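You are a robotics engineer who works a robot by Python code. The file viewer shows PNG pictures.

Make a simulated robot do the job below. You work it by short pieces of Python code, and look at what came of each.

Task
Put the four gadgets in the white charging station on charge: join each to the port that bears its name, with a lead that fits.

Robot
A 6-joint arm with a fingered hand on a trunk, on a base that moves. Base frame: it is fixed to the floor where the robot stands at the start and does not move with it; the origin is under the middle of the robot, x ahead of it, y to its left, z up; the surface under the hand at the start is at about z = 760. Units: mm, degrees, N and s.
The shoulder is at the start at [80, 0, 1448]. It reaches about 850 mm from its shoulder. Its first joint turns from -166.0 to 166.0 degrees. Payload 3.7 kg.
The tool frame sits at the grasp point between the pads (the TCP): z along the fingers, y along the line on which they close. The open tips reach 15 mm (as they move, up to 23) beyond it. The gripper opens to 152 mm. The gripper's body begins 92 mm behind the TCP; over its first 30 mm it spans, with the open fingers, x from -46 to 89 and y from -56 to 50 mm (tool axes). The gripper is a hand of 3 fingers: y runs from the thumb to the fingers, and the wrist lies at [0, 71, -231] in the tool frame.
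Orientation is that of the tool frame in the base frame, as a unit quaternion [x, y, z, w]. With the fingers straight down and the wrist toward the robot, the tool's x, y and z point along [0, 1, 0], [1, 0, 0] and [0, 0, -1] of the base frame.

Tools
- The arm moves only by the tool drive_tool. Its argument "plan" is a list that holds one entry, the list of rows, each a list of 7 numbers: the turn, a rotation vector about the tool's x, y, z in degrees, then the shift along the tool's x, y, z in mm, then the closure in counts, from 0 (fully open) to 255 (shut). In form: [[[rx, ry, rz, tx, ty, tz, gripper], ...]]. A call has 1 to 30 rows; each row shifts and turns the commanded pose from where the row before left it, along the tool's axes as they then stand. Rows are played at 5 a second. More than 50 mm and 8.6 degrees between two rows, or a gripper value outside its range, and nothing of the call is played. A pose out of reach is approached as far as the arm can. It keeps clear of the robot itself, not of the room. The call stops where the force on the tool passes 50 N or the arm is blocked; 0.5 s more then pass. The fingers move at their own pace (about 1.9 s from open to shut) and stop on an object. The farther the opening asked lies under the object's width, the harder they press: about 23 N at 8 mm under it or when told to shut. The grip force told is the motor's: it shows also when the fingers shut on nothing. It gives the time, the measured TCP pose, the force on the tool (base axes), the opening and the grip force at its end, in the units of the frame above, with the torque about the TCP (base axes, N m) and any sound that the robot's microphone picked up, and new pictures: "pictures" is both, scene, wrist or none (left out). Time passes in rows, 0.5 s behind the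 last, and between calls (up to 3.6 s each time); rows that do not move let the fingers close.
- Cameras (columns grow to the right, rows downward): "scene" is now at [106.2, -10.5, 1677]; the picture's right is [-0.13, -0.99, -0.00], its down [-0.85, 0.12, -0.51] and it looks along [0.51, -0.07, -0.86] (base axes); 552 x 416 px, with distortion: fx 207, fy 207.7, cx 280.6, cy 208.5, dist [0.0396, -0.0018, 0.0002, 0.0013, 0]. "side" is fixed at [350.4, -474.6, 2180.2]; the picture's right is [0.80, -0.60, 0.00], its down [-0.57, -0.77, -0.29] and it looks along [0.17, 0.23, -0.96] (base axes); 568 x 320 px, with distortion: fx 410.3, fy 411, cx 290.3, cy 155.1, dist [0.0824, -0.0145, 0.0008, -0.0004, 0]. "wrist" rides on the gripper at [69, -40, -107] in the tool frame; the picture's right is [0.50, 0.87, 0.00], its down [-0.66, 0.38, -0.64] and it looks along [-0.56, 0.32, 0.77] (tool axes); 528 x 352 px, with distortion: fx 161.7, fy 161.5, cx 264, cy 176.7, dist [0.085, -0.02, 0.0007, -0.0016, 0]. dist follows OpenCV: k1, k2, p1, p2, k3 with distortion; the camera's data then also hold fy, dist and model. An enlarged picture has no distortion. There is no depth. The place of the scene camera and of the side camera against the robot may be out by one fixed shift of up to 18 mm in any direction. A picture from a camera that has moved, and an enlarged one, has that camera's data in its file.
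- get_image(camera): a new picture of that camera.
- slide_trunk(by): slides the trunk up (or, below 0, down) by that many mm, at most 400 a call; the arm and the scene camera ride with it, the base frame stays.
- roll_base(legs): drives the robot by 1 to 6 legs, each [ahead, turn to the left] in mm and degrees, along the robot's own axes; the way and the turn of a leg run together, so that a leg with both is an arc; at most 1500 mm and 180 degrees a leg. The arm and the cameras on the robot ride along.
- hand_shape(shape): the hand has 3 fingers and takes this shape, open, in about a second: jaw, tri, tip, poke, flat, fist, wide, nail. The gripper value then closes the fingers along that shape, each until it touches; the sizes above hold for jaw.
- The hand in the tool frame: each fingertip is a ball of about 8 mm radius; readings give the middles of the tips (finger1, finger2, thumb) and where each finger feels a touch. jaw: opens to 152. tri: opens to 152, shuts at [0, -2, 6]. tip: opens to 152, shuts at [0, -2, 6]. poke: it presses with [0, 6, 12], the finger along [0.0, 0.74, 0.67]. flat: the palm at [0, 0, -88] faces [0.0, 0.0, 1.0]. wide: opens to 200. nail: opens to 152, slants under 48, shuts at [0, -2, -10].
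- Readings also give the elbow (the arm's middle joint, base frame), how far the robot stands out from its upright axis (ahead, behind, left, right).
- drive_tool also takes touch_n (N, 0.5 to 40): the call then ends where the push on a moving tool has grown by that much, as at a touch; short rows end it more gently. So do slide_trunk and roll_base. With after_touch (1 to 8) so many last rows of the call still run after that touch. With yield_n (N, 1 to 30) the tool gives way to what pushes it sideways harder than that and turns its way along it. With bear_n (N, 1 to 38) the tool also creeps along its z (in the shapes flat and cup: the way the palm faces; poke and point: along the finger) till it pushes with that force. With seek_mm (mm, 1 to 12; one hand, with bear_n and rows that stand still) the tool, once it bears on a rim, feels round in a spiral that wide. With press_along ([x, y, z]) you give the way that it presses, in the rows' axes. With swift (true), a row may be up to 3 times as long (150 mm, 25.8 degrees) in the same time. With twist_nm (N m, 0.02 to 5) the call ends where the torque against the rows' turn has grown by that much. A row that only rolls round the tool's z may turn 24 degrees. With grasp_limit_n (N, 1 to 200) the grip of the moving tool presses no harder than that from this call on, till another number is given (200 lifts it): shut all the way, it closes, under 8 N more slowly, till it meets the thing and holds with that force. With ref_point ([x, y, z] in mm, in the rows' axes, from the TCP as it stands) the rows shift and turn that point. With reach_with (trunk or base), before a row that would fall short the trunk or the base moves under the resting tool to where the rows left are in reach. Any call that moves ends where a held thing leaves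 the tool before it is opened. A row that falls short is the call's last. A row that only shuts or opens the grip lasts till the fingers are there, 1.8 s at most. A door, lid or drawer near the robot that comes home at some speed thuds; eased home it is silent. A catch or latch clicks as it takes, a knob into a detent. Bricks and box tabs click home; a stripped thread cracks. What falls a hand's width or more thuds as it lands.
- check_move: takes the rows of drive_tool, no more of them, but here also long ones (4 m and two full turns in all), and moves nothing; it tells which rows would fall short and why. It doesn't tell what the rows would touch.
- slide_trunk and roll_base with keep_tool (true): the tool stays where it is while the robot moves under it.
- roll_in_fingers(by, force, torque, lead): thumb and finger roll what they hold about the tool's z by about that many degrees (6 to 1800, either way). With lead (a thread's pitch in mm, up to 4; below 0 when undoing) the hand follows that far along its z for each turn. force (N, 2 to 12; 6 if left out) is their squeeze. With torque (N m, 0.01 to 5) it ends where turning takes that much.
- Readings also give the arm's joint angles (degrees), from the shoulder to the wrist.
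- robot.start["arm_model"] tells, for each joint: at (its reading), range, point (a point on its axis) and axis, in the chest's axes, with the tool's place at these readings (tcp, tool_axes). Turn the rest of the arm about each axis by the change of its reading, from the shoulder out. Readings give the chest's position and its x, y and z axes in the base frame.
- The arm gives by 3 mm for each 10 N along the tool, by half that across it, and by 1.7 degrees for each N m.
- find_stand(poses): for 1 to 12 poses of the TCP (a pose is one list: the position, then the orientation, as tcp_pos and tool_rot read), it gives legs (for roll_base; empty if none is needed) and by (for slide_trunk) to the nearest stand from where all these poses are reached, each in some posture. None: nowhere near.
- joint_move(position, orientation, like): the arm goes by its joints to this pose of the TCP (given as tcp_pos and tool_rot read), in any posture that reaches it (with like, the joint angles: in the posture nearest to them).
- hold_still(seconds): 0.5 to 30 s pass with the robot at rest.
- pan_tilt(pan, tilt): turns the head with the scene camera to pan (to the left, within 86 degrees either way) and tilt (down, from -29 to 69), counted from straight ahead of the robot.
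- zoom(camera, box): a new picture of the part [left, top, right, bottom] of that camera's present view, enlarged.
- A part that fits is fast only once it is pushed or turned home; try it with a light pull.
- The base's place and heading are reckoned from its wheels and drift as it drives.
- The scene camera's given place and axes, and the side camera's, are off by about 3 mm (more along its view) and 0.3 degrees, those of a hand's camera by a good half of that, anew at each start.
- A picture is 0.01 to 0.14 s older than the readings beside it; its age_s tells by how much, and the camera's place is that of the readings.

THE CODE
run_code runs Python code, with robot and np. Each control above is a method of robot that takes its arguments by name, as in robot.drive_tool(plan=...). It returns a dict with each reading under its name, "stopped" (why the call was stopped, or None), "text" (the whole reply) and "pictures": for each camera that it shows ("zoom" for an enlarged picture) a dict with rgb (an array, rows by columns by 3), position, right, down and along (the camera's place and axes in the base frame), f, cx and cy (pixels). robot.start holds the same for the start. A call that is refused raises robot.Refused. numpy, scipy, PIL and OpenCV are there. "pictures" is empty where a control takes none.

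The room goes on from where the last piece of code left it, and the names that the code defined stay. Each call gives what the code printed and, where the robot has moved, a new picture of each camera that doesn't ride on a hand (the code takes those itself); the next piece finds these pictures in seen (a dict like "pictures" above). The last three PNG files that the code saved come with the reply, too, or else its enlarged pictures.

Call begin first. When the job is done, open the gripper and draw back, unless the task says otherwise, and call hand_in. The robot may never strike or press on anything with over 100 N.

Request:
begin()

```text
The code runs in /workdir/runs/start0.
clock: 0.0
tcp_pos: [464.0, -251.3, 922.9]
tool_rot: [0.707, 0.707, 0.0, 0.0]
wrist_force: [-0.1, 0.6, -0.1]
wrist_torque: [-0.02, -0.02, -0.03]
grip_width: 151.8
grip_force: 0.1
shape: jaw
fingertips: [[73.0, 42.5, 6.5], [-72.7, 42.3, 6.4], [0.1, -83.3, 5.4]]
joint angles: [28.9, 45.2, 0.0, 35.1, -20.1, -115.2, -31.8]
elbow: [312.7, -127.7, 1228.6]
trunk travel left (down, up): [-808.0, 32.0]
robot x, y, heading: [-1.5, -1.7, -0.2]
stands out: [595.0, 268.0, 304.0, 336.0]
chest position: [0.3, -0.2, 1449.5]
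chest axes: [[1.0, 0.0, 0.0], [0.0, 1.0, 0.0001], [0.0, -0.0001, 1.0]]
head pan, tilt: [-7.7, 59.1]
at 0 s; pictures: scene, side
```

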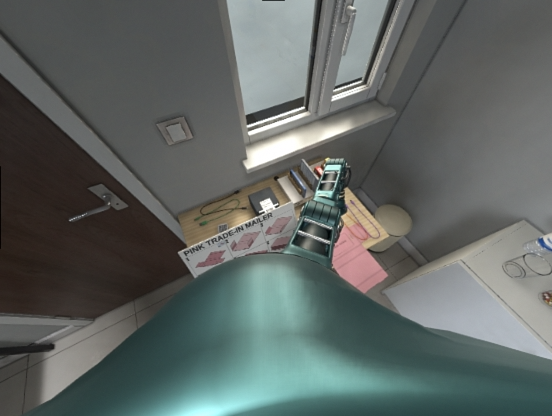

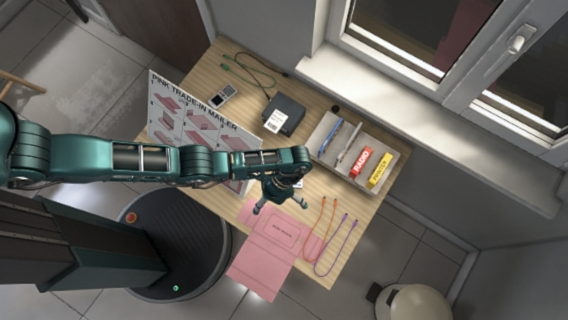

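```python
from PIL import Image
import cv2, json
def save(img,name,scale=1):
    im=Image.fromarray(np.asarray(img).astype(np.uint8))
    if scale!=1: im=im.resize((int(im.width*scale),int(im.height*scale)),Image.LANCZOS)
    im.save(name)
print(robot.start.keys())
print(robot.start['arm_model'])
r=robot.zoom(camera='side',box=[280,90,420,210]); save(r['pictures']['zoom']['rgb'],'a.png'); print({k:v for k,v in r['pictures']['zoom'].items() if k!='rgb'}, r['pictures']['zoom']['rgb'].shape)
r=robot.zoom(camera='side',box=[240,160,400,300]); save(r['pictures']['zoom']['rgb'],'b.png')
r=robot.get_image(camera='wrist'); save(r['pictures']['wrist']['rgb'],'c.png',2);print({k:v for k,v in r['pictures']['wrist'].items() if k!='rgb'})
```

```text
dict_keys(['stopped', 'text', 'clock', 'tcp_pos', 'tool_rot', 'wrist_force', 'wrist_torque', 'grip_width', 'grip_force', 'shape', 'fingertips', 'joint angles', 'elbow', 'trunk travel left (down, up)', 'robot x, y, heading', 'stands out', 'chest position', 'chest axes', 'head pan, tilt', 'pictures', 'arm_model'])
{'at': [28.95, 45.15, 0.0, 35.14, -20.11, -115.17, -31.81], 'range': [[-164.0, 164.0], [-66.0, 124.0], [0.0, 0.0], [2.0, 147.0], [-164.0, 164.0], [-115.0, 55.0], [-172.0, 172.0]], 'point': [[79.9, 0.1, 98.3], [80.0, 0.1, 0.1], [143.5, -35.0, -72.1], [313.3, -129.0, -215.8], [380.4, -166.1, -264.4], [533.9, -251.0, -294.4], [488.9, -251.0, -348.0]], 'axis': [[0.0, -0.0001, -1.0], [-0.484, -0.8751, 0.0001], [0.0, 0.0, 0.0], [-0.484, -0.8751, 0.0001], [0.8625, -0.4771, -0.1685], [-0.4038, -0.8497, 0.3389], [-0.6427, -0.0001, -0.7661]], 'slides': [False, False, False, False, False, False, False], 'tcp': [463.2, -251.0, -525.0], 'tool_axes': [[0.0, 1.0, -0.0002], [1.0, 0.0, 0.0001], [0.0001, -0.0002, -1.0]]}
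{'position': array([ 350.4, -474.6, 2180.2]), 'right': array([ 0.8004, -0.5995,  0.    ]), 'down': array([-0.5735, -0.7656, -0.2914]), 'along': array([ 0.1747,  0.2332, -0.9566]), 'f': 1095.1, 'cx': 125.9, 'cy': 173.0, 'age_s': 0.052} (319, 568, 3)
{'position': array([ 423.9, -181.9, 1031.3]), 'right': array([8.664e-01, 4.993e-01, 7.000e-04]), 'down': array([ 0.3814, -0.6628,  0.6444]), 'along': array([ 0.3222, -0.558 , -0.7647]), 'f': 161.7, 'cx': 264.0, 'cy': 176.7, 'fy': 161.5, 'dist': array([ 0.085 , -0.02  ,  0.0007, -0.0016,  0.    ]), 'model': 'radial', 'age_s': 0.029}
at 0 s; pictures: a.png, b.png, c.png
```

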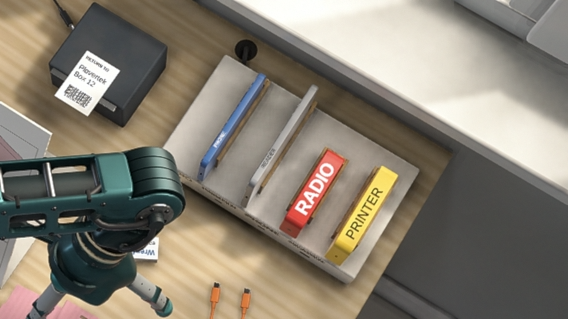

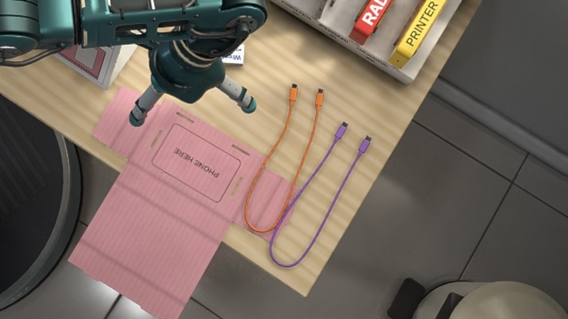

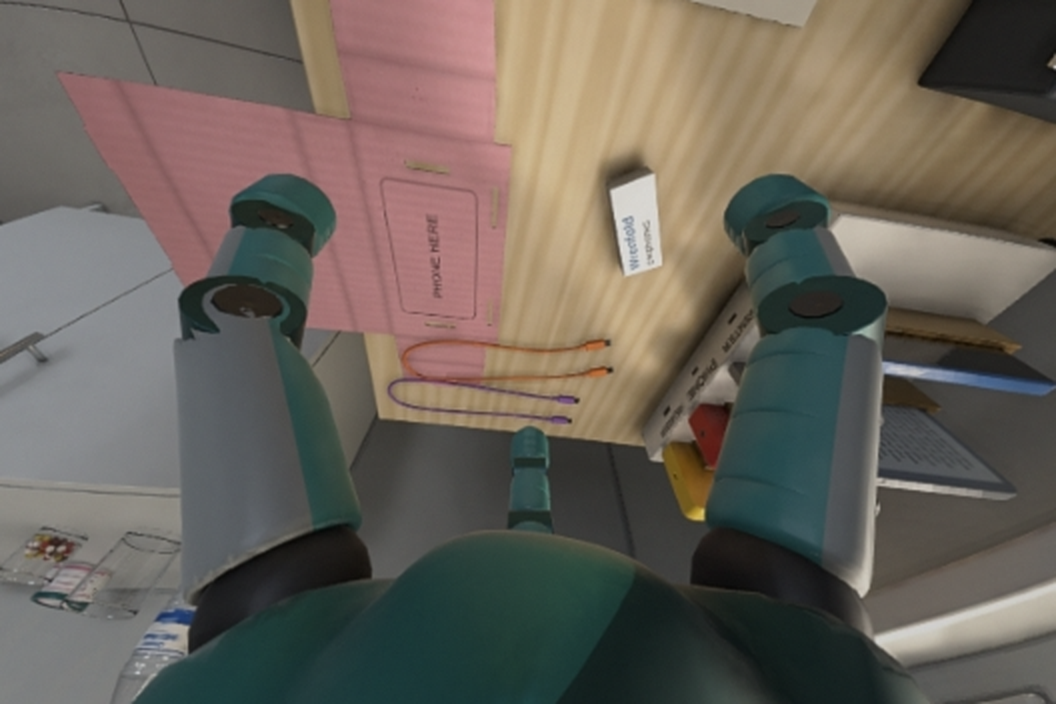

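```python
def Z(cam,box,name):
    r=robot.zoom(camera=cam,box=box); p=r['pictures']['zoom']; save(p['rgb'],name,2); return p
p=Z('side',[200,35,320,135],'a.png')
p=Z('side',[130,60,270,200],'b.png')
p=Z('scene',[170,140,400,300],'c.png')
print(robot.start['text'])
```

```text
clock: 0.0
tcp_pos: [464.0, -251.3, 922.9]
tool_rot: [0.707, 0.707, 0.0, 0.0]
wrist_force: [-0.1, 0.6, -0.1]
wrist_torque: [-0.02, -0.02, -0.03]
grip_width: 151.8
grip_force: 0.1
shape: jaw
fingertips: [[73.0, 42.5, 6.5], [-72.7, 42.3, 6.4], [0.1, -83.3, 5.4]]
joint angles: [28.9, 45.2, 0.0, 35.1, -20.1, -115.2, -31.8]
elbow: [312.7, -127.7, 1228.6]
trunk travel left (down, up): [-808.0, 32.0]
robot x, y, heading: [-1.5, -1.7, -0.2]
stands out: [595.0, 268.0, 304.0, 336.0]
chest position: [0.3, -0.2, 1449.5]
chest axes: [[1.0, 0.0, 0.0], [0.0, 1.0, 0.0001], [0.0, -0.0001, 1.0]]
head pan, tilt: [-7.7, 59.1]
at 0 s; pictures: a.png, b.png, c.png
```

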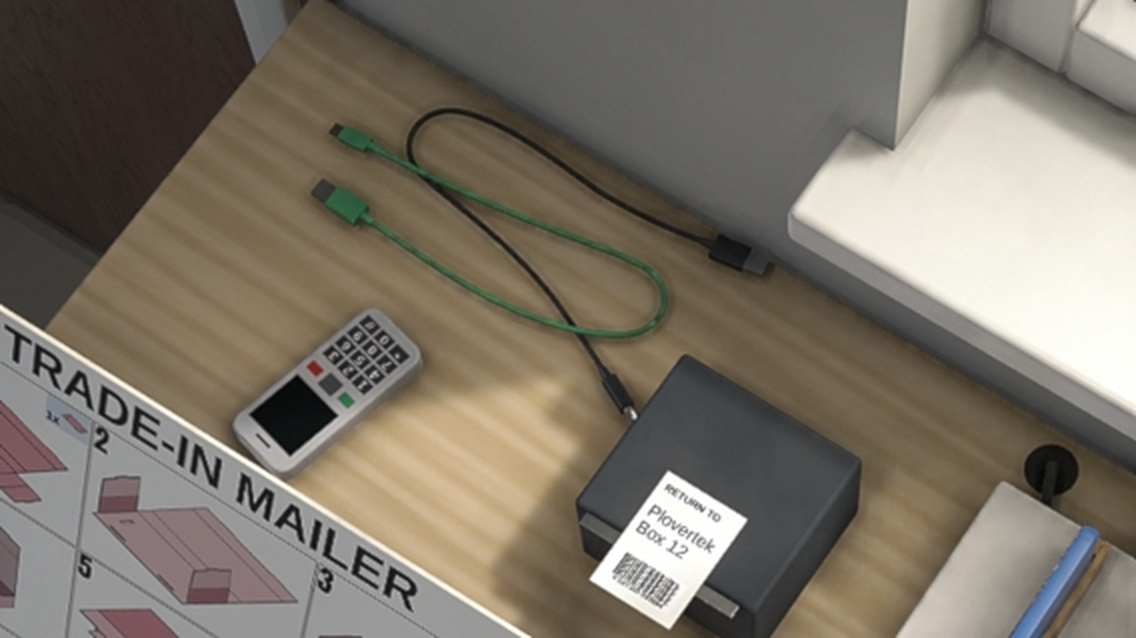

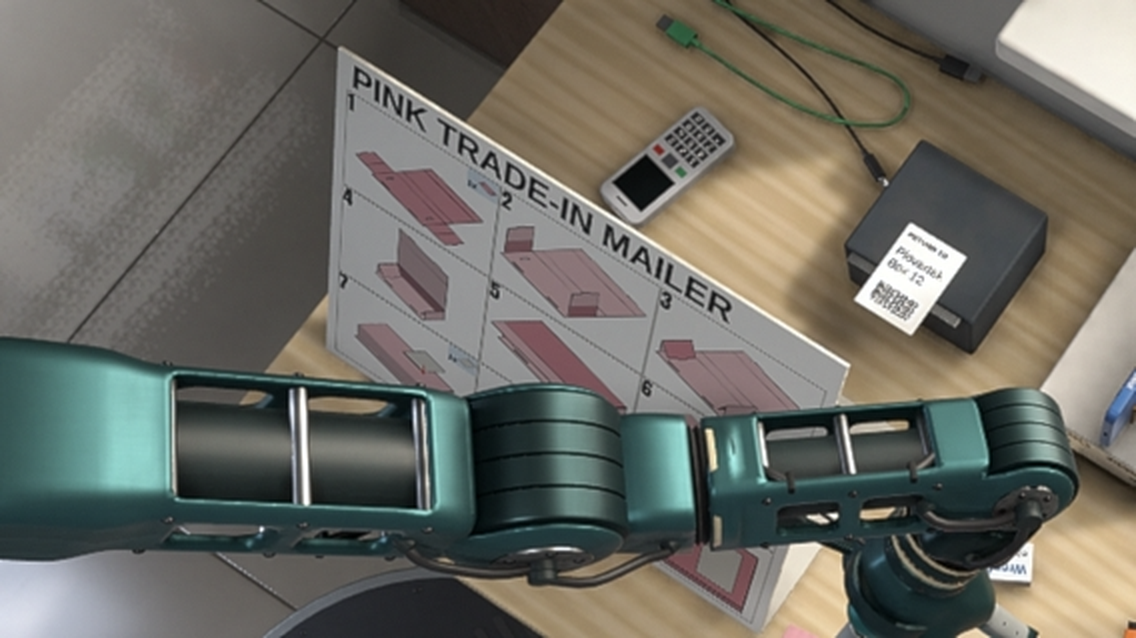

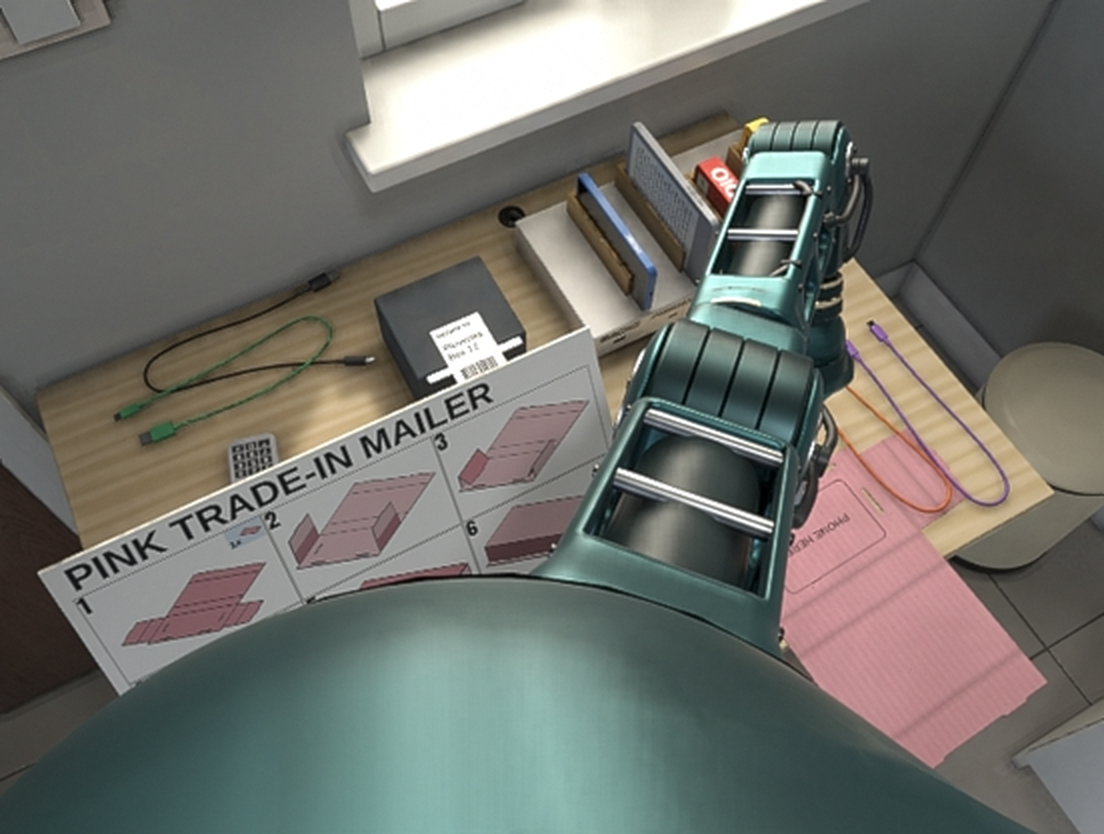

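```python
from scipy.spatial.transform import Rotation as Rot
np.set_printoptions(precision=2,suppress=True,linewidth=160)
def ray(p,u,v):
    f=p['f']; fy=p.get('fy',f) or f
    if p.get('dist') is not None:
        K=np.array([[f,0,p['cx']],[0,fy,p['cy']],[0,0,1.]])
        xy=cv2.undistortPointsIter(np.array([[[u,v]]],float),K,np.array(p['dist'],float),None,None,(3,100,1e-9))[0,0]
    else: xy=[(u-p['cx'])/f,(v-p['cy'])/fy]
    d=np.array(p['along'])+xy[0]*np.array(p['right'])+xy[1]*np.array(p['down'])
    return np.array(p['position'],float),d/np.linalg.norm(d)
def onz(p,u,v,z=760):
    o,d=ray(p,u,v); return o+d*(z-o[2])/d[2]
def onplane(p,u,v,p0,n):
    o,d=ray(p,u,v); return o+d*np.dot(np.array(p0)-o,n)/np.dot(d,n)
def proj(p,X):
    X=np.array(X,float)-p['position']; z=X@p['along']; x=X@p['right']/z; y=X@p['down']/z
    f=p['f']; fy=p.get('fy',f) or f
    if p.get('dist') is not None:
        k1,k2,p1,p2,k3=p['dist']; r2=x*x+y*y; s=1+k1*r2+k2*r2*r2+k3*r2**3
        x,y=x*s+2*p1*x*y+p2*(r2+2*x*x), y*s+p1*(r2+2*y*y)+2*p2*x*y
    return np.array([p['cx']+f*x,p['cy']+fy*y]).T
def tri(rays):
    A=np.zeros((3,3));b=np.zeros(3)
    for o,d in rays:
        M=np.eye(3)-np.outer(d,d);A+=M;b+=M@o
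    X=np.linalg.solve(A,b)
    return X,[round(float(np.linalg.norm(np.cross(X-o,d))),2) for o,d in rays]
s=robot.get_image(camera='side')['pictures']['side']
save(s['rgb'],'a.png',3)
for n,(u,v,z) in dict(corner_fr=(331,289,760),corner_br=(413,148,760),corner_bl=(218,35,760),st_fr=(379,196,760),orange1=(325,199,763),orange2=(336,200,763),pur1=(346,215,763),pur2=(356,221,763),greenA=(225,66,763),greenS=(226,56,763),blackA=(286,75,763),blackS=(269,96,763),sign1=(149,68,1000),sign2=(263,139,1000),sign3=(243,197,760),sign4=(146,135,760)).items():
    print(n,onz(s,u,v,z))
```

```text
corner_fr [ 442.82 -572.89  760.  ]
corner_br [ 980.7  -372.64  760.  ]
corner_bl [677.86 436.77 760.  ]
st_fr [ 768.6  -433.72  760.  ]
orange1 [ 610.31 -329.76  763.  ]
orange2 [ 638.84 -355.43  763.  ]
pur1 [ 633.75 -416.58  763.  ]
pur2 [ 648.21 -452.84  763.  ]
greenA [622.68 307.37 763.  ]
greenS [650.1  340.49 763.  ]
blackA [787.9  136.83 763.  ]
blackS [684.36 105.1  763.  ]
sign1 [ 380.25  312.57 1000.  ]
sign2 [ 530.12  -96.2  1000.  ]
sign3 [ 385.41 -151.62  760.  ]
sign4 [235.72 247.25 760.  ]
at 0 s; pictures: a.png
```

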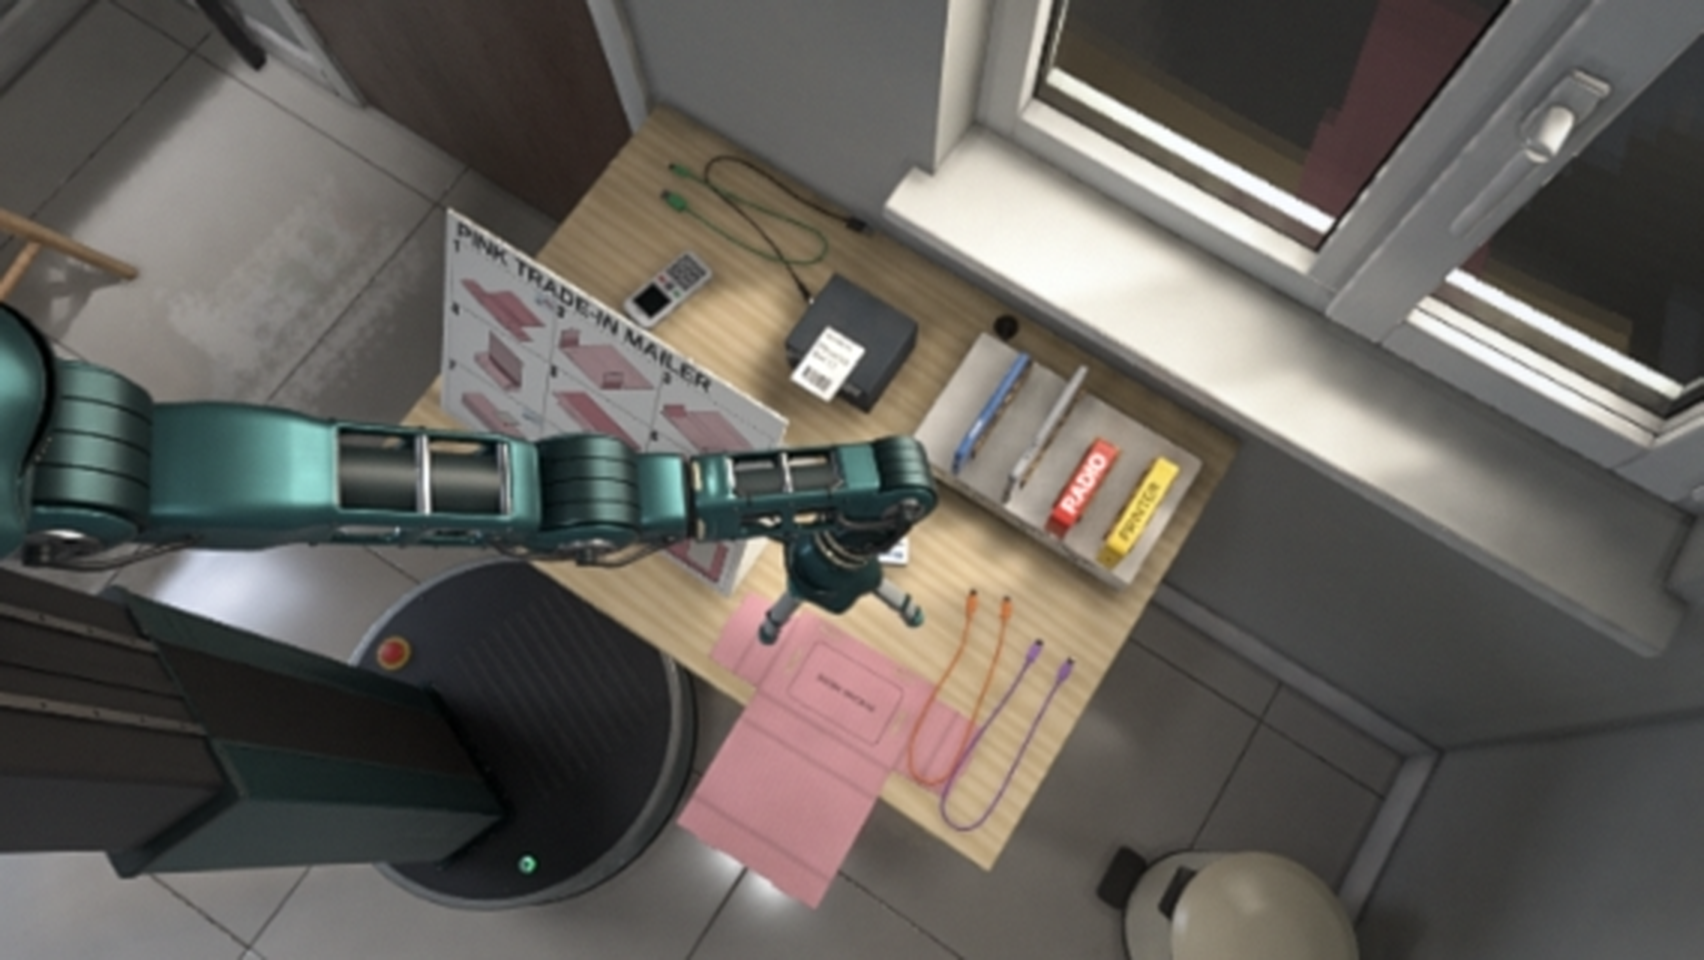

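```python
am=robot.start['arm_model']
AT=np.array(am['at']);PT=np.array(am['point']);AX=np.array(am['axis']);RNG=np.array(am['range'])
T0=np.array(am['tcp']);R0=np.array(am['tool_axes']).T
print(R0)
def fk(q,full=False):
    R=np.eye(3);t=np.zeros(3);pts=[]
    for i in range(7):
        pts.append(R@PT[i]+t)
        if i==2: continue
        a=AX[i]/np.linalg.norm(AX[i])
        Ri=Rot.from_rotvec(a*np.radians(q[i]-AT[i])).as_matrix()
        t=t+R@(PT[i]-Ri@PT[i]);R=R@Ri
    if full: return R@T0+t,R@R0,pts
    return R@T0+t,R@R0
print(fk([0,0,0,0,0,0,0],True))
sc=robot.get_image(camera='scene')['pictures']['scene']
zs=Z('scene',[170,140,400,300],'a.png')
zd=Z('side',[130,30,430,210],'b.png')
print(zs['rgb'].shape,zd['rgb'].shape)
```

```text
[[ 0.  1.  0.]
 [ 1.  0. -0.]
 [-0.  0. -1.]]
(array([ 174.08,    0.05, -825.02]), array([[ 0.  ,  0.77,  0.64],
       [ 1.  ,  0.  , -0.  ],
       [-0.  ,  0.64, -0.77]]), [array([79.9,  0.1, 98.3]), array([79.98,  0.15,  0.1 ]), array([  79.96,    0.16, -102.26]), array([ 114.95,    0.07, -341.2 ]), array([  79.97,    0.08, -424.97]), array([  79.98,    0.06, -602.93]), array([  79.97,    0.05, -672.92])])
(417, 552, 3) (319, 568, 3)
at 0 s; pictures: a.png, b.png
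```

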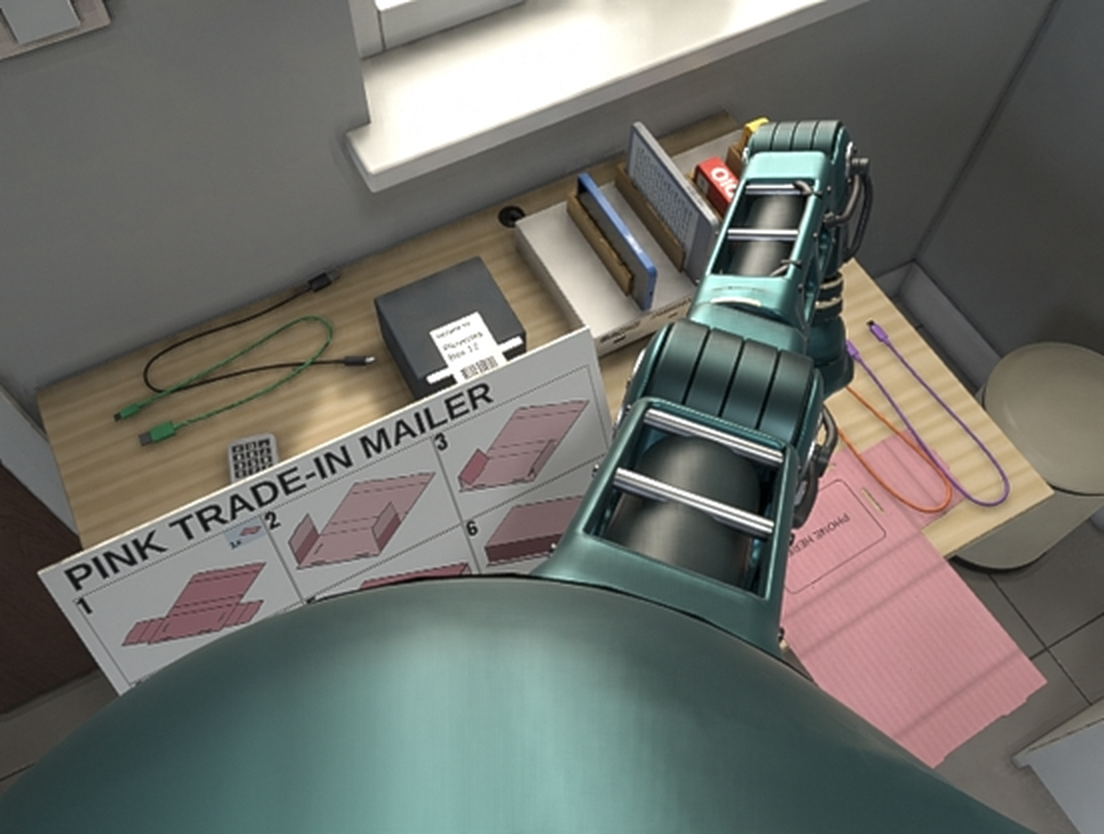

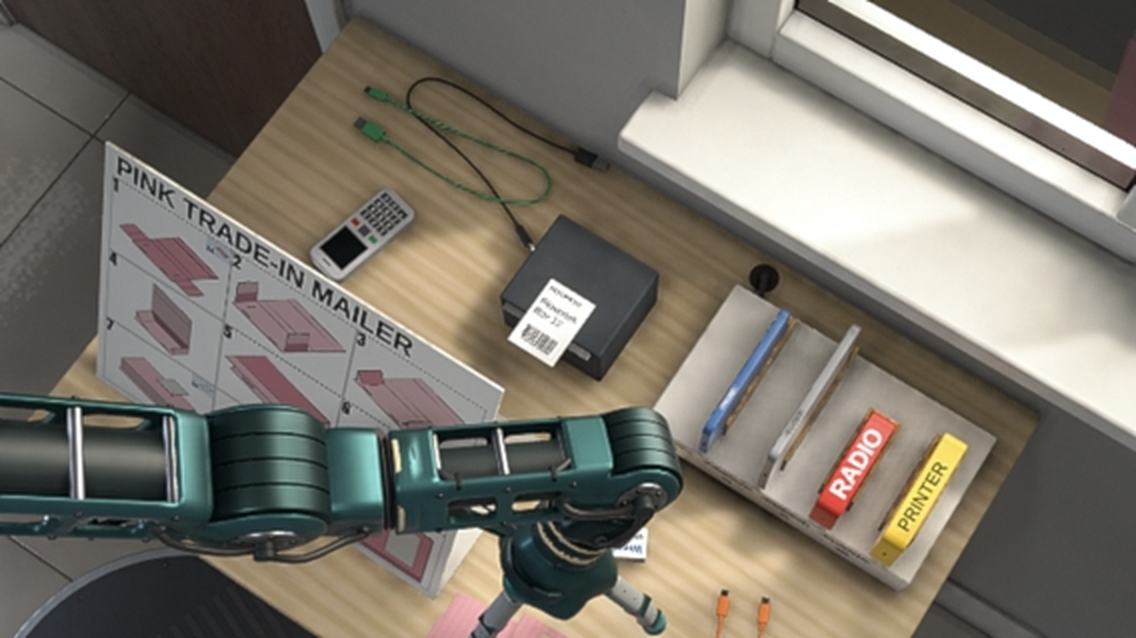

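```python
def r2(p,u,v,k=2): return ray(p,(u+.5)/k-.5,(v+.5)/k-.5)
pairs=dict(sign_tl=((38,570),(106,142)),sign_tr=((588,327),(504,387)),sill_l=((370,176),(619,134)),sill_lb=((375,192),(620,148)),desk_bl=((37,388),(354,15)),desk_br=((729,111),(1040,413)),st_bl=((516,220),(736,285)),
 box_bl=((374,300),(561,215)),box_br=((479,256),(658,273)),greenA=((158,433),(372,130)),hole=((511,216),(764,278)),phone_b=((582,175),(783,311)),phone_f=((654,270),(706,428)),reader_b=((638,122),(856,325)),blackA=((319,283),(586,157)))
for k,(a,b) in pairs.items():
    print(k,*tri([r2(zs,*a),r2(zd,*b)]))
```

```text
sign_tl [ 376.52  288.76 1027.  ] [1.0, 1.0]
sign_tr [ 521.25 -107.12 1026.56] [3.68, 3.68]
sill_l [767.63  58.34 947.1 ] [2.61, 2.61]
sill_lb [767.67  56.49 923.34] [2.27, 2.27]
desk_bl [683.17 429.62 770.51] [0.49, 0.49]
desk_br [ 979.38 -372.52  765.44] [4.15, 4.15]
st_bl [808.54 -86.41 805.58] [1.1, 1.1]
box_bl [706.35  72.88 828.85] [1.47, 1.47]
box_br [744.07 -38.8  834.32] [2.19, 2.19]
greenA [621.79 307.96 755.75] [0.82, 0.82]
hole [851.91 -85.19 760.27] [1.37, 1.37]
phone_b [ 803.44 -155.38  875.77] [2.42, 2.42]
phone_f [ 670.72 -204.8   879.49] [3.0, 3.0]
reader_b [ 834.91 -216.79  913.47] [3.39, 3.39]
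blackA [786.52 139.5  760.04] [1.86, 1.86]
at 0 s; pictures: none, as the robot has not moved
```

```python
from scipy.optimize import least_squares
A_D=np.radians(20.3)
U=np.array([np.cos(A_D),np.sin(A_D),0]);W=np.array([-np.sin(A_D),np.cos(A_D),0]);K=np.array([0,0,1.])
RD=np.array([U,W,K]).T
def toD(X): return np.array(X)@RD
def frD(u,w=None,z=None):
    if w is None: return RD@np.array(u,float)
    return RD@np.array([u,w,z],float)
def rx(a): return Rot.from_euler('x',a,degrees=True).as_matrix()
def ry(a): return Rot.from_euler('y',a,degrees=True).as_matrix()
def rz(a): return Rot.from_euler('z',a,degrees=True).as_matrix()
S=dict(robot.start)
def chest(S): return np.array(S['chest position']),np.array(S['chest axes']).T
IDX=[0,1,3,4,5,6]
def ik(P,R,C,q0=None,n=12,seed=0):
    cp,cR=C
    Pc=cR.T@(P-cp);Rc=cR.T@R
    def f(x):
        q=np.zeros(7);q[IDX]=x
        p,r=fk(q)
        return np.r_[p-Pc,200*Rot.from_matrix(r@Rc.T).as_rotvec()]
    rng=np.random.default_rng(seed);sols=[]
    lo,hi=RNG[IDX,0],RNG[IDX,1]
    starts=[np.clip(np.array(q0)[IDX],lo+.1,hi-.1)] if q0 is not None else []
    starts+=[rng.uniform(lo,hi) for _ in range(n)]
    for x0 in starts:
        r=least_squares(f,x0,bounds=(lo,hi),max_nfev=60)
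        if r.cost<2:
            q=np.zeros(7);q[IDX]=r.x
            if not any(np.abs(q-s).max()<3 for s in sols): sols.append(q)
    return sols
# base orientation: fingers down, y to the left (w), x toward the robot
RB=np.array([[-1,0,0],[0,1,0],[0,0,-1.]]).T
def Rt(tilt=0,yaw=0,roll=0):
    # tilt: fingers point forward (+u); yaw about vertical; roll about u
    return RD@rz(yaw)@rx(roll)@ry(-tilt)@RB
print(toD(Rt(30).T))
C=chest(S)
for tilt in [0,20,40]:
  for w in [-450,-560]:
    P=frD(510,w,830);R=Rt(tilt)
    for q in ik(P,R,C,S['joint angles'],6):
        _,_,pts=fk(q,True)
        print(tilt,w,q,'elbow',toD(C[0]+C[1]@pts[3]),'wrist',toD(C[0]+C[1]@pts[5]))
for n,(u,v,z) in dict(mail1=(227,274,760),mail2=(271,302,760),col1=(168,272,300),col2=(145,230,300)).items(): print(n,toD(onz(s,u,v,z)),onz(s,u,v,z))
```

```text
[[-0.87  0.   -0.5 ]
 [ 0.    1.    0.  ]
 [ 0.5  -0.   -0.87]]
mail1 [  70.49 -378.64  760.  ] [ 197.47 -330.67  760.  ]
mail2 [  77.54 -548.38  760.  ] [ 262.97 -487.42  760.  ]
col1 [-89.64 -96.89 300.  ] [ -50.46 -121.97  300.  ]
col2 [ -2.61 101.14 300.  ] [-37.53  93.95 300.  ]
at 0 s; pictures: none, as the robot has not moved
```

```python
r=robot.pan_tilt(pan=-80,tilt=55); pr=r['pictures']['scene']; save(pr['rgb'],'a.png',2)
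r=robot.pan_tilt(pan=80,tilt=55); pl=r['pictures']['scene']; save(pl['rgb'],'b.png',2)
r=robot.pan_tilt(pan=-20,tilt=55); S=r
r=robot.get_image(camera='wrist'); pw=r['pictures']['wrist']
p=Z('wrist',[270,130,400,260],'c.png')
```

```text
at 7 s; pictures: scene, side, a.png, b.png, c.png
```

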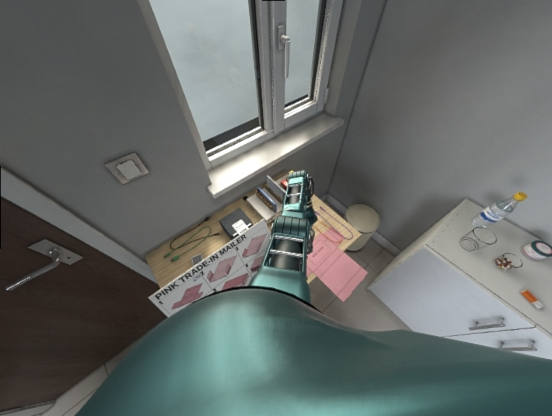

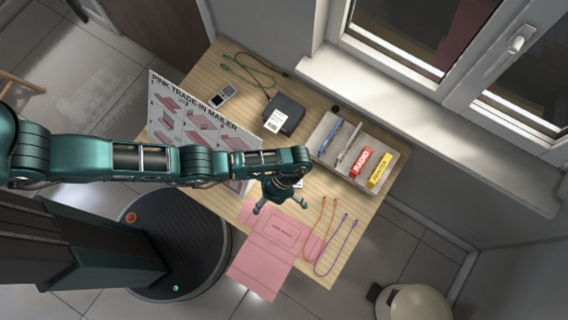

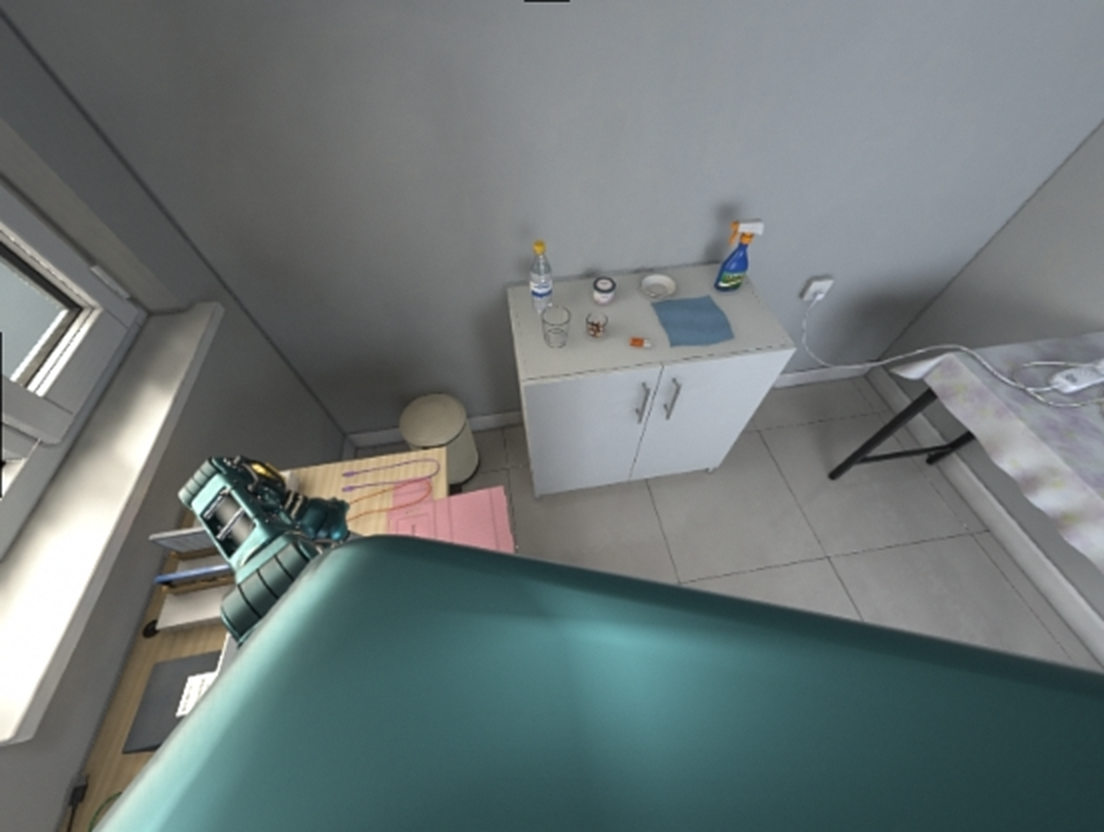

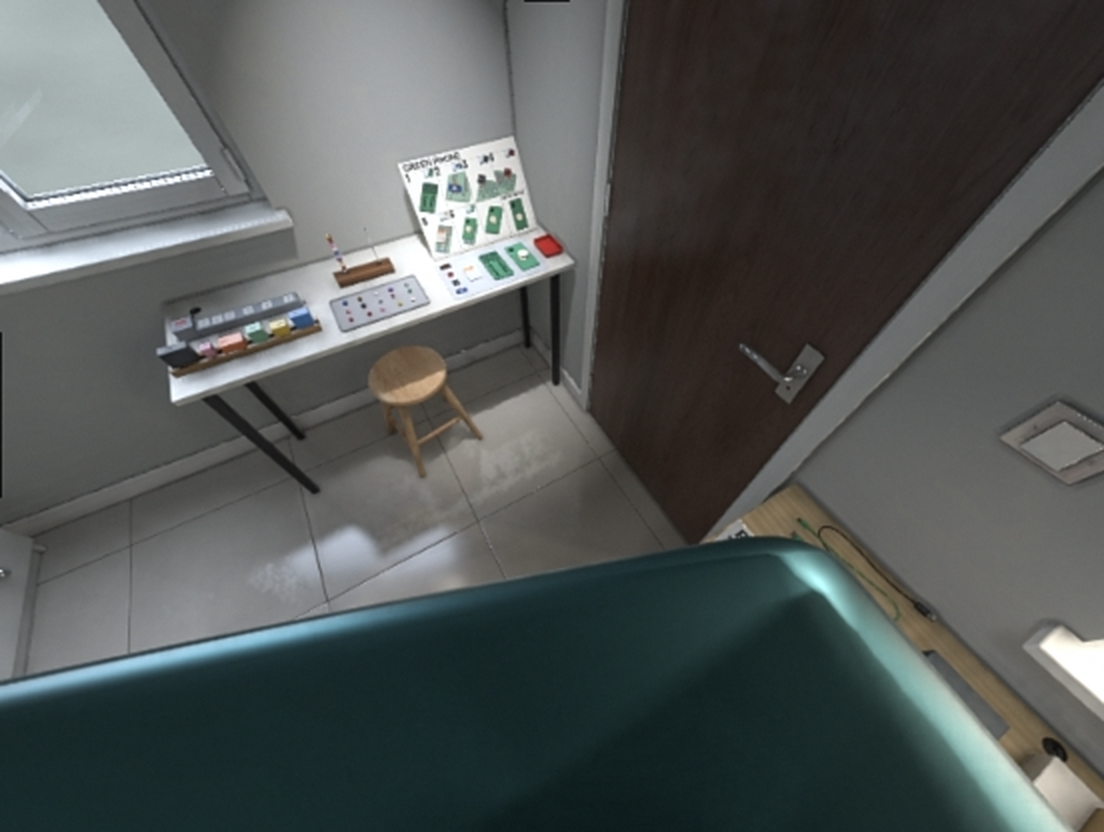

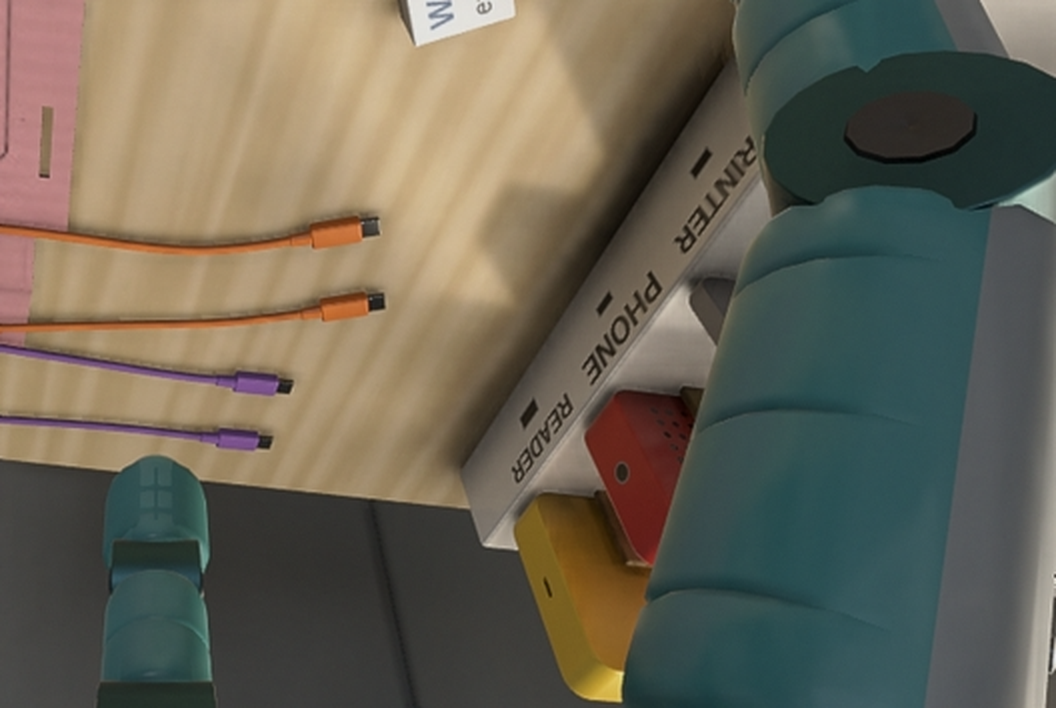

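```python
for n,(u,v) in dict(cab_l=(537,497),cab_r=(718,468),bin=(465,487),wall=(350,445),leg=(835,477)).items():
    o,d=r2(pr,u,v); print(n,toD(o+d*(0-o[2])/d[2]))
for z in [200,250,300,350]:
    pts=np.array([onz(s,u/3,v/3,z)[:2] for u,v in [(352,660),(400,595),(480,560),(690,690),(690,770),(640,860),(560,903),(440,897)]])
    A=np.c_[2*pts,np.ones(len(pts))];c=np.linalg.lstsq(A,(pts**2).sum(1),rcond=None)[0];print(z,c[:2],np.sqrt(c[2]+c[0]**2+c[1]**2))
def CH(u,w,z,head=0):
    return frD(u,w,z),RD@rz(head)
def show(P,R,C,lab='',n=8):
    ss=ik(P,R,C,None,n)
    if not ss: print(lab,'none')
    for q in ss:
        _,_,pts=fk(q,True)
        print(lab,q.round(),'elb',toD(C[0]+C[1]@pts[3]).round(),'wr',toD(C[0]+C[1]@pts[5]).round())
C=CH(0,-520,1300)
show(frD(440,-520,770),Rt(0),C,'pick')
show(frD(440,-650,770),Rt(0),C,'pick')
show(frD(550,-400,780),Rt(25),C,'st')
show(frD(550,-640,780),Rt(25),C,'st')
show(frD(540,-425,840),Rt(25,0,90),C,'gad')
show(frD(540,-640,840),Rt(25,0,90),C,'gad')
```

```text
cab_l [ -13.49 -855.16    0.  ]
cab_r [-843.84 -852.31    0.  ]
bin [ 293.69 -958.99   -0.  ]
wall [  813.97 -1273.17     0.  ]
leg [-1329.82  -722.82     0.  ]
200 [17.12  4.72] 279.149953935192
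250 [25.54 -7.38] 272.10142464685765
300 [ 33.95 -19.49] 265.0528953585234
350 [ 42.37 -31.59] 258.00436607018906
pick [ -11.   12.    0.   92.  -41. -107.  -90.] elb [ 182. -500.  973.] wr [ 440. -449. 1001.]
pick [   9.   12.    0.   92.  -40.  -95. -106.] elb [ 181. -537.  973.] wr [ 440. -579. 1001.]
st [-27.  21.   0.  76. -46. -95. -59.] elb [ 218. -450.  994.] wr [ 453. -329.  989.]
st [  8.  13.   0.  87. -38. -74. -86.] elb [ 191. -535.  976.] wr [ 453. -569.  989.]
gad [ 17.  16.   0.  67.  51. -79. -91.] elb [ 200. -558.  981.] wr [ 443. -634.  911.]
gad none
at 7 s; pictures: none, as the robot has not moved
```

```python
P00,R00,_=fk([0]*7,True)
WR=np.array([0,70.7,-230.6])
def wrap(a): return (a+180)%360-180
def ika(P,R,C,all_=False):
    cp,cR=C
    Pc=cR.T@(P-cp);Rc=cR.T@R
    w=Pc+Rc@WR-np.array([80,0,0.])
    a=np.array([35,-341.2]);b=np.array([-35,-261.7])
    la,lb=np.linalg.norm(a),np.linalg.norm(b);d=np.linalg.norm(w)
    c=(d*d-la*la-lb*lb)/(2*la*lb)
    if abs(c)>1: return []
    ang=lambda v:np.degrees(np.arctan2(v[1],v[0]))
    out=[]
    for sg in (1,-1):
        j1=wrap(-np.degrees(np.arctan2(sg*w[1],sg*w[0])));rr=sg*np.hypot(w[0],w[1])
        for se in (1,-1):
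            j4=se*np.degrees(np.arccos(c))-(ang(b)-ang(a))
            t=np.radians(j4);e=a+np.array([[np.cos(t),-np.sin(t)],[np.sin(t),np.cos(t)]])@b
            j2=wrap(ang([rr,w[2]])-ang(e))
            M=(rz(-j1)@ry(-(j2+j4))).T@Rc@R00.T
            e3=Rot.from_matrix(M).as_euler('ZYZ',degrees=True)
            for (p,q_,r_) in (e3,(e3[0]+180,-e3[1],e3[2]+180)):
                q=np.array([j1,j2,0,j4,wrap(-p),-q_,wrap(-r_)])
                m=np.minimum(q-RNG[:,0],RNG[:,1]-q)[IDX].min()
                if m>0 or all_: out.append((q,m))
    return out
def arm(q,C):
    _,_,pts=fk(q,True); return toD(C[0]+C[1]@pts[3]).round(),toD(C[0]+C[1]@pts[5]).round()
def show(P,R,C,lab=''):
    ss=ika(P,R,C)
    if not ss: print(lab,'none')
    for q,m in ss: print(lab,q.round(),round(m),*arm(q,C))
show(np.array(S['tcp_pos']),Rot.from_quat(S['tool_rot']).as_matrix(),chest(S),'now')
for (u,w,z,h) in [(20,-480,1250,0),(20,-480,1200,0),(20,-480,1250,-20),(50,-500,1250,-20)]:
    C=CH(u,w,z,h);print('---',u,w,z,h)
    show(frD(440,-520,770),Rt(0),C,'pick')
    show(frD(440,-650,770),Rt(0),C,'pick')
    show(frD(550,-400,780),Rt(25),C,'st')
    show(frD(550,-640,780),Rt(25),C,'st')
    for t in (0,25,45):
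        show(frD(540,-425,840),Rt(t,0,90),C,'gad%d'%t)
        show(frD(540,-640,840),Rt(t,0,90),C,'gadP%d'%t)
```

```text
now [  29.   46.    0.   34.  -20. -114.  -31.] 1 [ 250. -231. 1236.] [ 414. -421. 1154.]
--- 20 -480 1250 0
pick [  -5.    9.    0.  106.  -44. -113. -104.] 2 [ 190. -472.  919.] [ 440. -449. 1001.]
pick [  16.   11.    0.  103.  -39.  -99. -118.] 16 [ 198. -509.  923.] [ 440. -579. 1001.]
st [ -23.   16.    0.   95.  -47. -101.  -71.] 14 [ 216. -430.  931.] [ 453. -329.  989.]
st [ 14.  12.   0.  99. -34. -80. -99.] 35 [ 204. -506.  924.] [ 453. -569.  989.]
gad0 [  22.   34.    0.   46.   46. -100. -111.] 15 [ 306. -562.  988.] [ 540. -656.  911.]
gadP0 none
gad25 [ 24.  13.   0.  81.  50. -92. -86.] 23 [ 202. -526.  926.] [ 443. -634.  911.]
gadP25 none
gad45 [ 21.  -0.   0.  98.  46. -78. -68.] 37 [ 131. -492.  909.] [ 377. -588.  911.]
gadP45 [ 49.  23.   0.  67.  50. -93. -93.] 22 [ 207. -605.  949.] [ 377. -803.  911.]
--- 20 -480 1200 0
pick none
pick [  16.   15.    0.  110.  -40. -107. -125.] 8 [ 215. -514.  879.] [ 440. -579. 1001.]
st [ -23.   18.    0.  102.  -49. -108.  -79.] 7 [ 229. -425.  887.] [ 453. -329.  989.]
st [  14.   15.    0.  107.  -33.  -88. -104.] 27 [ 219. -510.  880.] [ 453. -569.  989.]
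gad0 [  22.   32.    0.   62.   49. -109. -102.] 6 [ 295. -558.  929.] [ 540. -656.  911.]
gadP0 none
gad25 [ 24.  14.   0.  92.  51. -99. -78.] 16 [ 204. -527.  876.] [ 443. -634.  911.]
gadP25 [  47.   39.    0.   48.   47. -105. -107.] 10 [ 266. -659.  959.] [ 443. -849.  911.]
gad45 [ 21.   1.   0. 108.  45. -85. -60.] 30 [ 136. -494.  859.] [ 377. -588.  911.]
gadP45 [  49.   22.    0.   78.   51. -100.  -85.] 15 [ 205. -603.  898.] [ 377. -803.  911.]
--- 20 -480 1250 -20
pick [ -30.   11.    0.  104.  -44. -115. -100.] 0 [ 192. -491.  921.] [ 440. -449. 1001.]
pick [  -8.   11.    0.  104.  -40. -102. -115.] 13 [ 193. -528.  922.] [ 440. -579. 1001.]
st [ -46.   18.    0.   91.  -48. -103.  -68.] 12 [ 221. -445.  937.] [ 453. -329.  989.]
st [-10.  12.   0. 100. -36. -82. -95.] 33 [ 200. -525.  924.] [ 453. -569.  989.]
gad0 [  -2.   33.    0.   49.   47.  -99. -108.] 16 [ 299. -575.  983.] [ 540. -655.  911.]
gadP0 none
gad25 [  0.  12.   0.  83.  50. -89. -83.] 26 [ 195. -544.  924.] [ 443. -634.  911.]
gadP25 [  25.   39.    0.   38.   46.  -96. -113.] 19 [ 267. -676. 1006.] [ 443. -849.  911.]
gad45 [ -4.  -1.   0.  99.  44. -74. -64.] 41 [ 123. -515.  908.] [ 377. -588.  911.]
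gadP45 [ 26.  19.   0.  72.  50. -92. -90.] 23 [ 196. -613.  940.] [ 377. -803.  911.]
--- 50 -500 1250 -20
pick none
pick [ -11.    6.    0.  111.  -41. -105. -114.] 10 [ 194. -539.  914.] [ 440. -579. 1001.]
st [ -51.   16.    0.   95.  -49. -107.  -66.] 8 [ 232. -462.  931.] [ 453. -329.  989.]
st [-13.   7.   0. 107. -37. -85. -94.] 30 [ 201. -537.  916.] [ 453. -569.  989.]
gad0 [  -3.   25.    0.   64.   48. -102. -103.] 13 [ 291. -579.  954.] [ 540. -655.  911.]
gadP0 none
gad25 [ -1.   6.   0.  91.  50. -90. -81.] 25 [ 192. -550.  914.] [ 443. -634.  911.]
gadP25 [  25.   29.    0.   57.   47. -102. -107.] 13 [ 261. -665.  967.] [ 443. -849.  911.]
gad45 [ -6.  -7.   0. 105.  43. -72. -62.] 42 [ 120. -526.  907.] [ 377. -588.  911.]
gadP45 [ 28.  13.   0.  82.  50. -95. -88.] 20 [ 199. -608.  925.] [ 377. -803.  911.]
at 7 s; pictures: none, as the robot has not moved
```

```python
G=0
def pose(S_=None):
    S_=S_ or S
    return np.array(S_['tcp_pos'],float),Rot.from_quat(S_['tool_rot']).as_matrix()
def brief(r=None):
    r=r or S;P,R=pose(r)
    print('t%.0f'%r['clock'],'stop:',r['stopped'],'| D',toD(P).round(1),'F',toD(r['wrist_force']).round(1),'T',toD(r['wrist_torque']).round(2),'grip',r['grip_width'],r['grip_force'],'q',np.round(r['joint angles']))
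    extra={k:v for k,v in r.items() if k not in robot.start}
    if extra: print('   ',extra)
def mkrows(P0,R0_,P1,R1,g,step=30,astep=6,n=None):
    rv=Rot.from_matrix(R0_.T@R1).as_rotvec()
    n=n or max(1,int(np.ceil(np.linalg.norm(P1-P0)/step)),int(np.ceil(np.degrees(np.linalg.norm(rv))/astep)))
    rows=[];R=R0_.copy()
    for i in range(n):
        rows.append(list(np.degrees(rv/n))+list(R.T@(P1-P0)/n)+[g])
        R=R@Rot.from_rotvec(rv/n).as_matrix()
    return [[float(x) for x in r] for r in rows]
def drive(rows,quiet=False,**kw):
    global S
    for i in range(0,len(rows),30):
        S=robot.drive_tool(plan=[rows[i:i+30]],**kw)
        if S['stopped']: break
    if not quiet or S['stopped']: brief()
    return S
def trace(P1,R1,P0=None,R0_=None,C=None,q=None,n=8,verbose=True):
    if P0 is None: P0,R0_=pose()
    C=C or chest(S); q=np.array(S['joint angles']) if q is None else q
    rv=Rot.from_matrix(R0_.T@R1).as_rotvec();mm=999
    for t in np.linspace(0,1,n+1)[1:]:
        ss=ika(P0+t*(P1-P0),R0_@Rot.from_rotvec(rv*t).as_matrix(),C,True)
        if not ss:
            if verbose: print('  out of reach at',t)
            return -99
        q,m=min(ss,key=lambda s:np.abs(wrap(s[0]-q)).sum());mm=min(mm,m)
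        if verbose: print('  ',round(t,2),q.round(),round(m),*arm(q,C))
    return mm
def goto(P1,R1=None,g=None,step=30,astep=6,quiet=False,check=True,**kw):
    global G
    P0,R0_=pose()
    if R1 is None: R1=R0_
    if g is not None: G=g
    if check:
        m=trace(P1,R1,verbose=False)
        if m<-1:
            trace(P1,R1); raise Exception('path leaves joint range %s'%m)
    return drive(mkrows(P0,R0_,np.array(P1,float),R1,G,step,astep),quiet,**kw)
qt=np.array([0,-5,0,125,0,-105,-20.])
p_,R_=fk(qt);C=chest(S);Ptuck=C[0]+C[1]@p_;Rtuck=C[1]@R_
print(Ptuck,toD(Ptuck),Rtuck)
P0,R0_=pose()
P1=P0+np.array([0,0,130]);R1=R0_@rx(0)
print(trace(Ptuck,Rtuck))
```

```text
[ 472.45   32.17 1015.46] [ 454.27 -133.74 1015.46] [[-0.33  0.53  0.78]
 [ 0.94  0.26  0.22]
 [-0.09  0.81 -0.58]]
   0.12 [  27.   33.    0.   62.  -18. -124.  -36.] -9 [ 222. -185. 1182.] [ 402. -378. 1172.]
   0.25 [  24.   25.    0.   79.  -15. -127.  -36.] -12 [ 201. -152. 1156.] [ 388. -337. 1187.]
   0.38 [  22.   19.    0.   92.  -12. -128.  -35.] -13 [ 182. -124. 1138.] [ 374. -296. 1198.]
   0.5 [  19.   13.    0.  102.   -8. -126.  -33.] -11 [ 163.  -99. 1126.] [ 359. -257. 1207.]
   0.62 [  15.    8.    0.  110.   -4. -123.  -30.] -8 [ 144.  -76. 1117.] [ 345. -219. 1211.]
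   0.75 [  11.    4.    0.  117.   -2. -119.  -27.] -4 [ 123.  -57. 1111.] [ 332. -183. 1213.]
   0.88 [   6.   -1.    0.  122.   -0. -113.  -23.] 2 [ 102.  -41. 1108.] [ 320. -148. 1211.]
   1.0 [  -0.   -5.    0.  125.   -0. -105.  -20.] 10 [  80.  -30. 1107.] [ 309. -114. 1207.]
-12.553231893485247
at 7 s; pictures: none, as the robot has not moved
```

```python
def jrows(qs,g,C=None,dq=4):
    C=C or chest(S);P0,R0_=pose();qa=np.array(S['joint angles'],float)
    pa,Ra=fk(qa);dP=P0-(C[0]+C[1]@pa);dR=(C[1]@Ra).T@R0_
    rows=[];path=[]
    for q1 in qs:
        q1=np.array(q1,float);n=max(1,int(np.ceil(np.abs(q1-qa).max()/dq)))
        for t in np.linspace(0,1,n+1)[1:]:
            p,R=fk(qa+t*(q1-qa));P=C[0]+C[1]@p+dP;R=C[1]@R@dR
            rows+=mkrows(P0,R0_,P,R,g,45,8);P0,R0_=P,R;path.append(toD(P))
        qa=q1
    return rows,np.array(path)
rows,path=jrows([[29,20,0,85,-10,-110,-25],[29,-15,0,128,0,-108,-20]],0)
print(len(rows));print(path[::2].round())
print(robot.check_move(plan=[rows[:30]])['text'])
```

```text
24
[[ 353. -399.  920.]
 [ 362. -402.  916.]
 [ 369. -403.  914.]
 [ 375. -403.  917.]
 [ 380. -401.  922.]
 [ 383. -397.  930.]
 [ 385. -392.  941.]
 [ 372. -367.  935.]
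 [ 357. -340.  934.]
 [ 341. -312.  937.]
 [ 325. -284.  945.]
 [ 308. -255.  958.]]
every row is in reach
fingertips at the last pose, as now bent (base frame): [[409.0, -54.0, 989.0], [386.0, -198.0, 993.0], [309.0, -114.0, 902.0]]
at 7 s; pictures: scene, side
```

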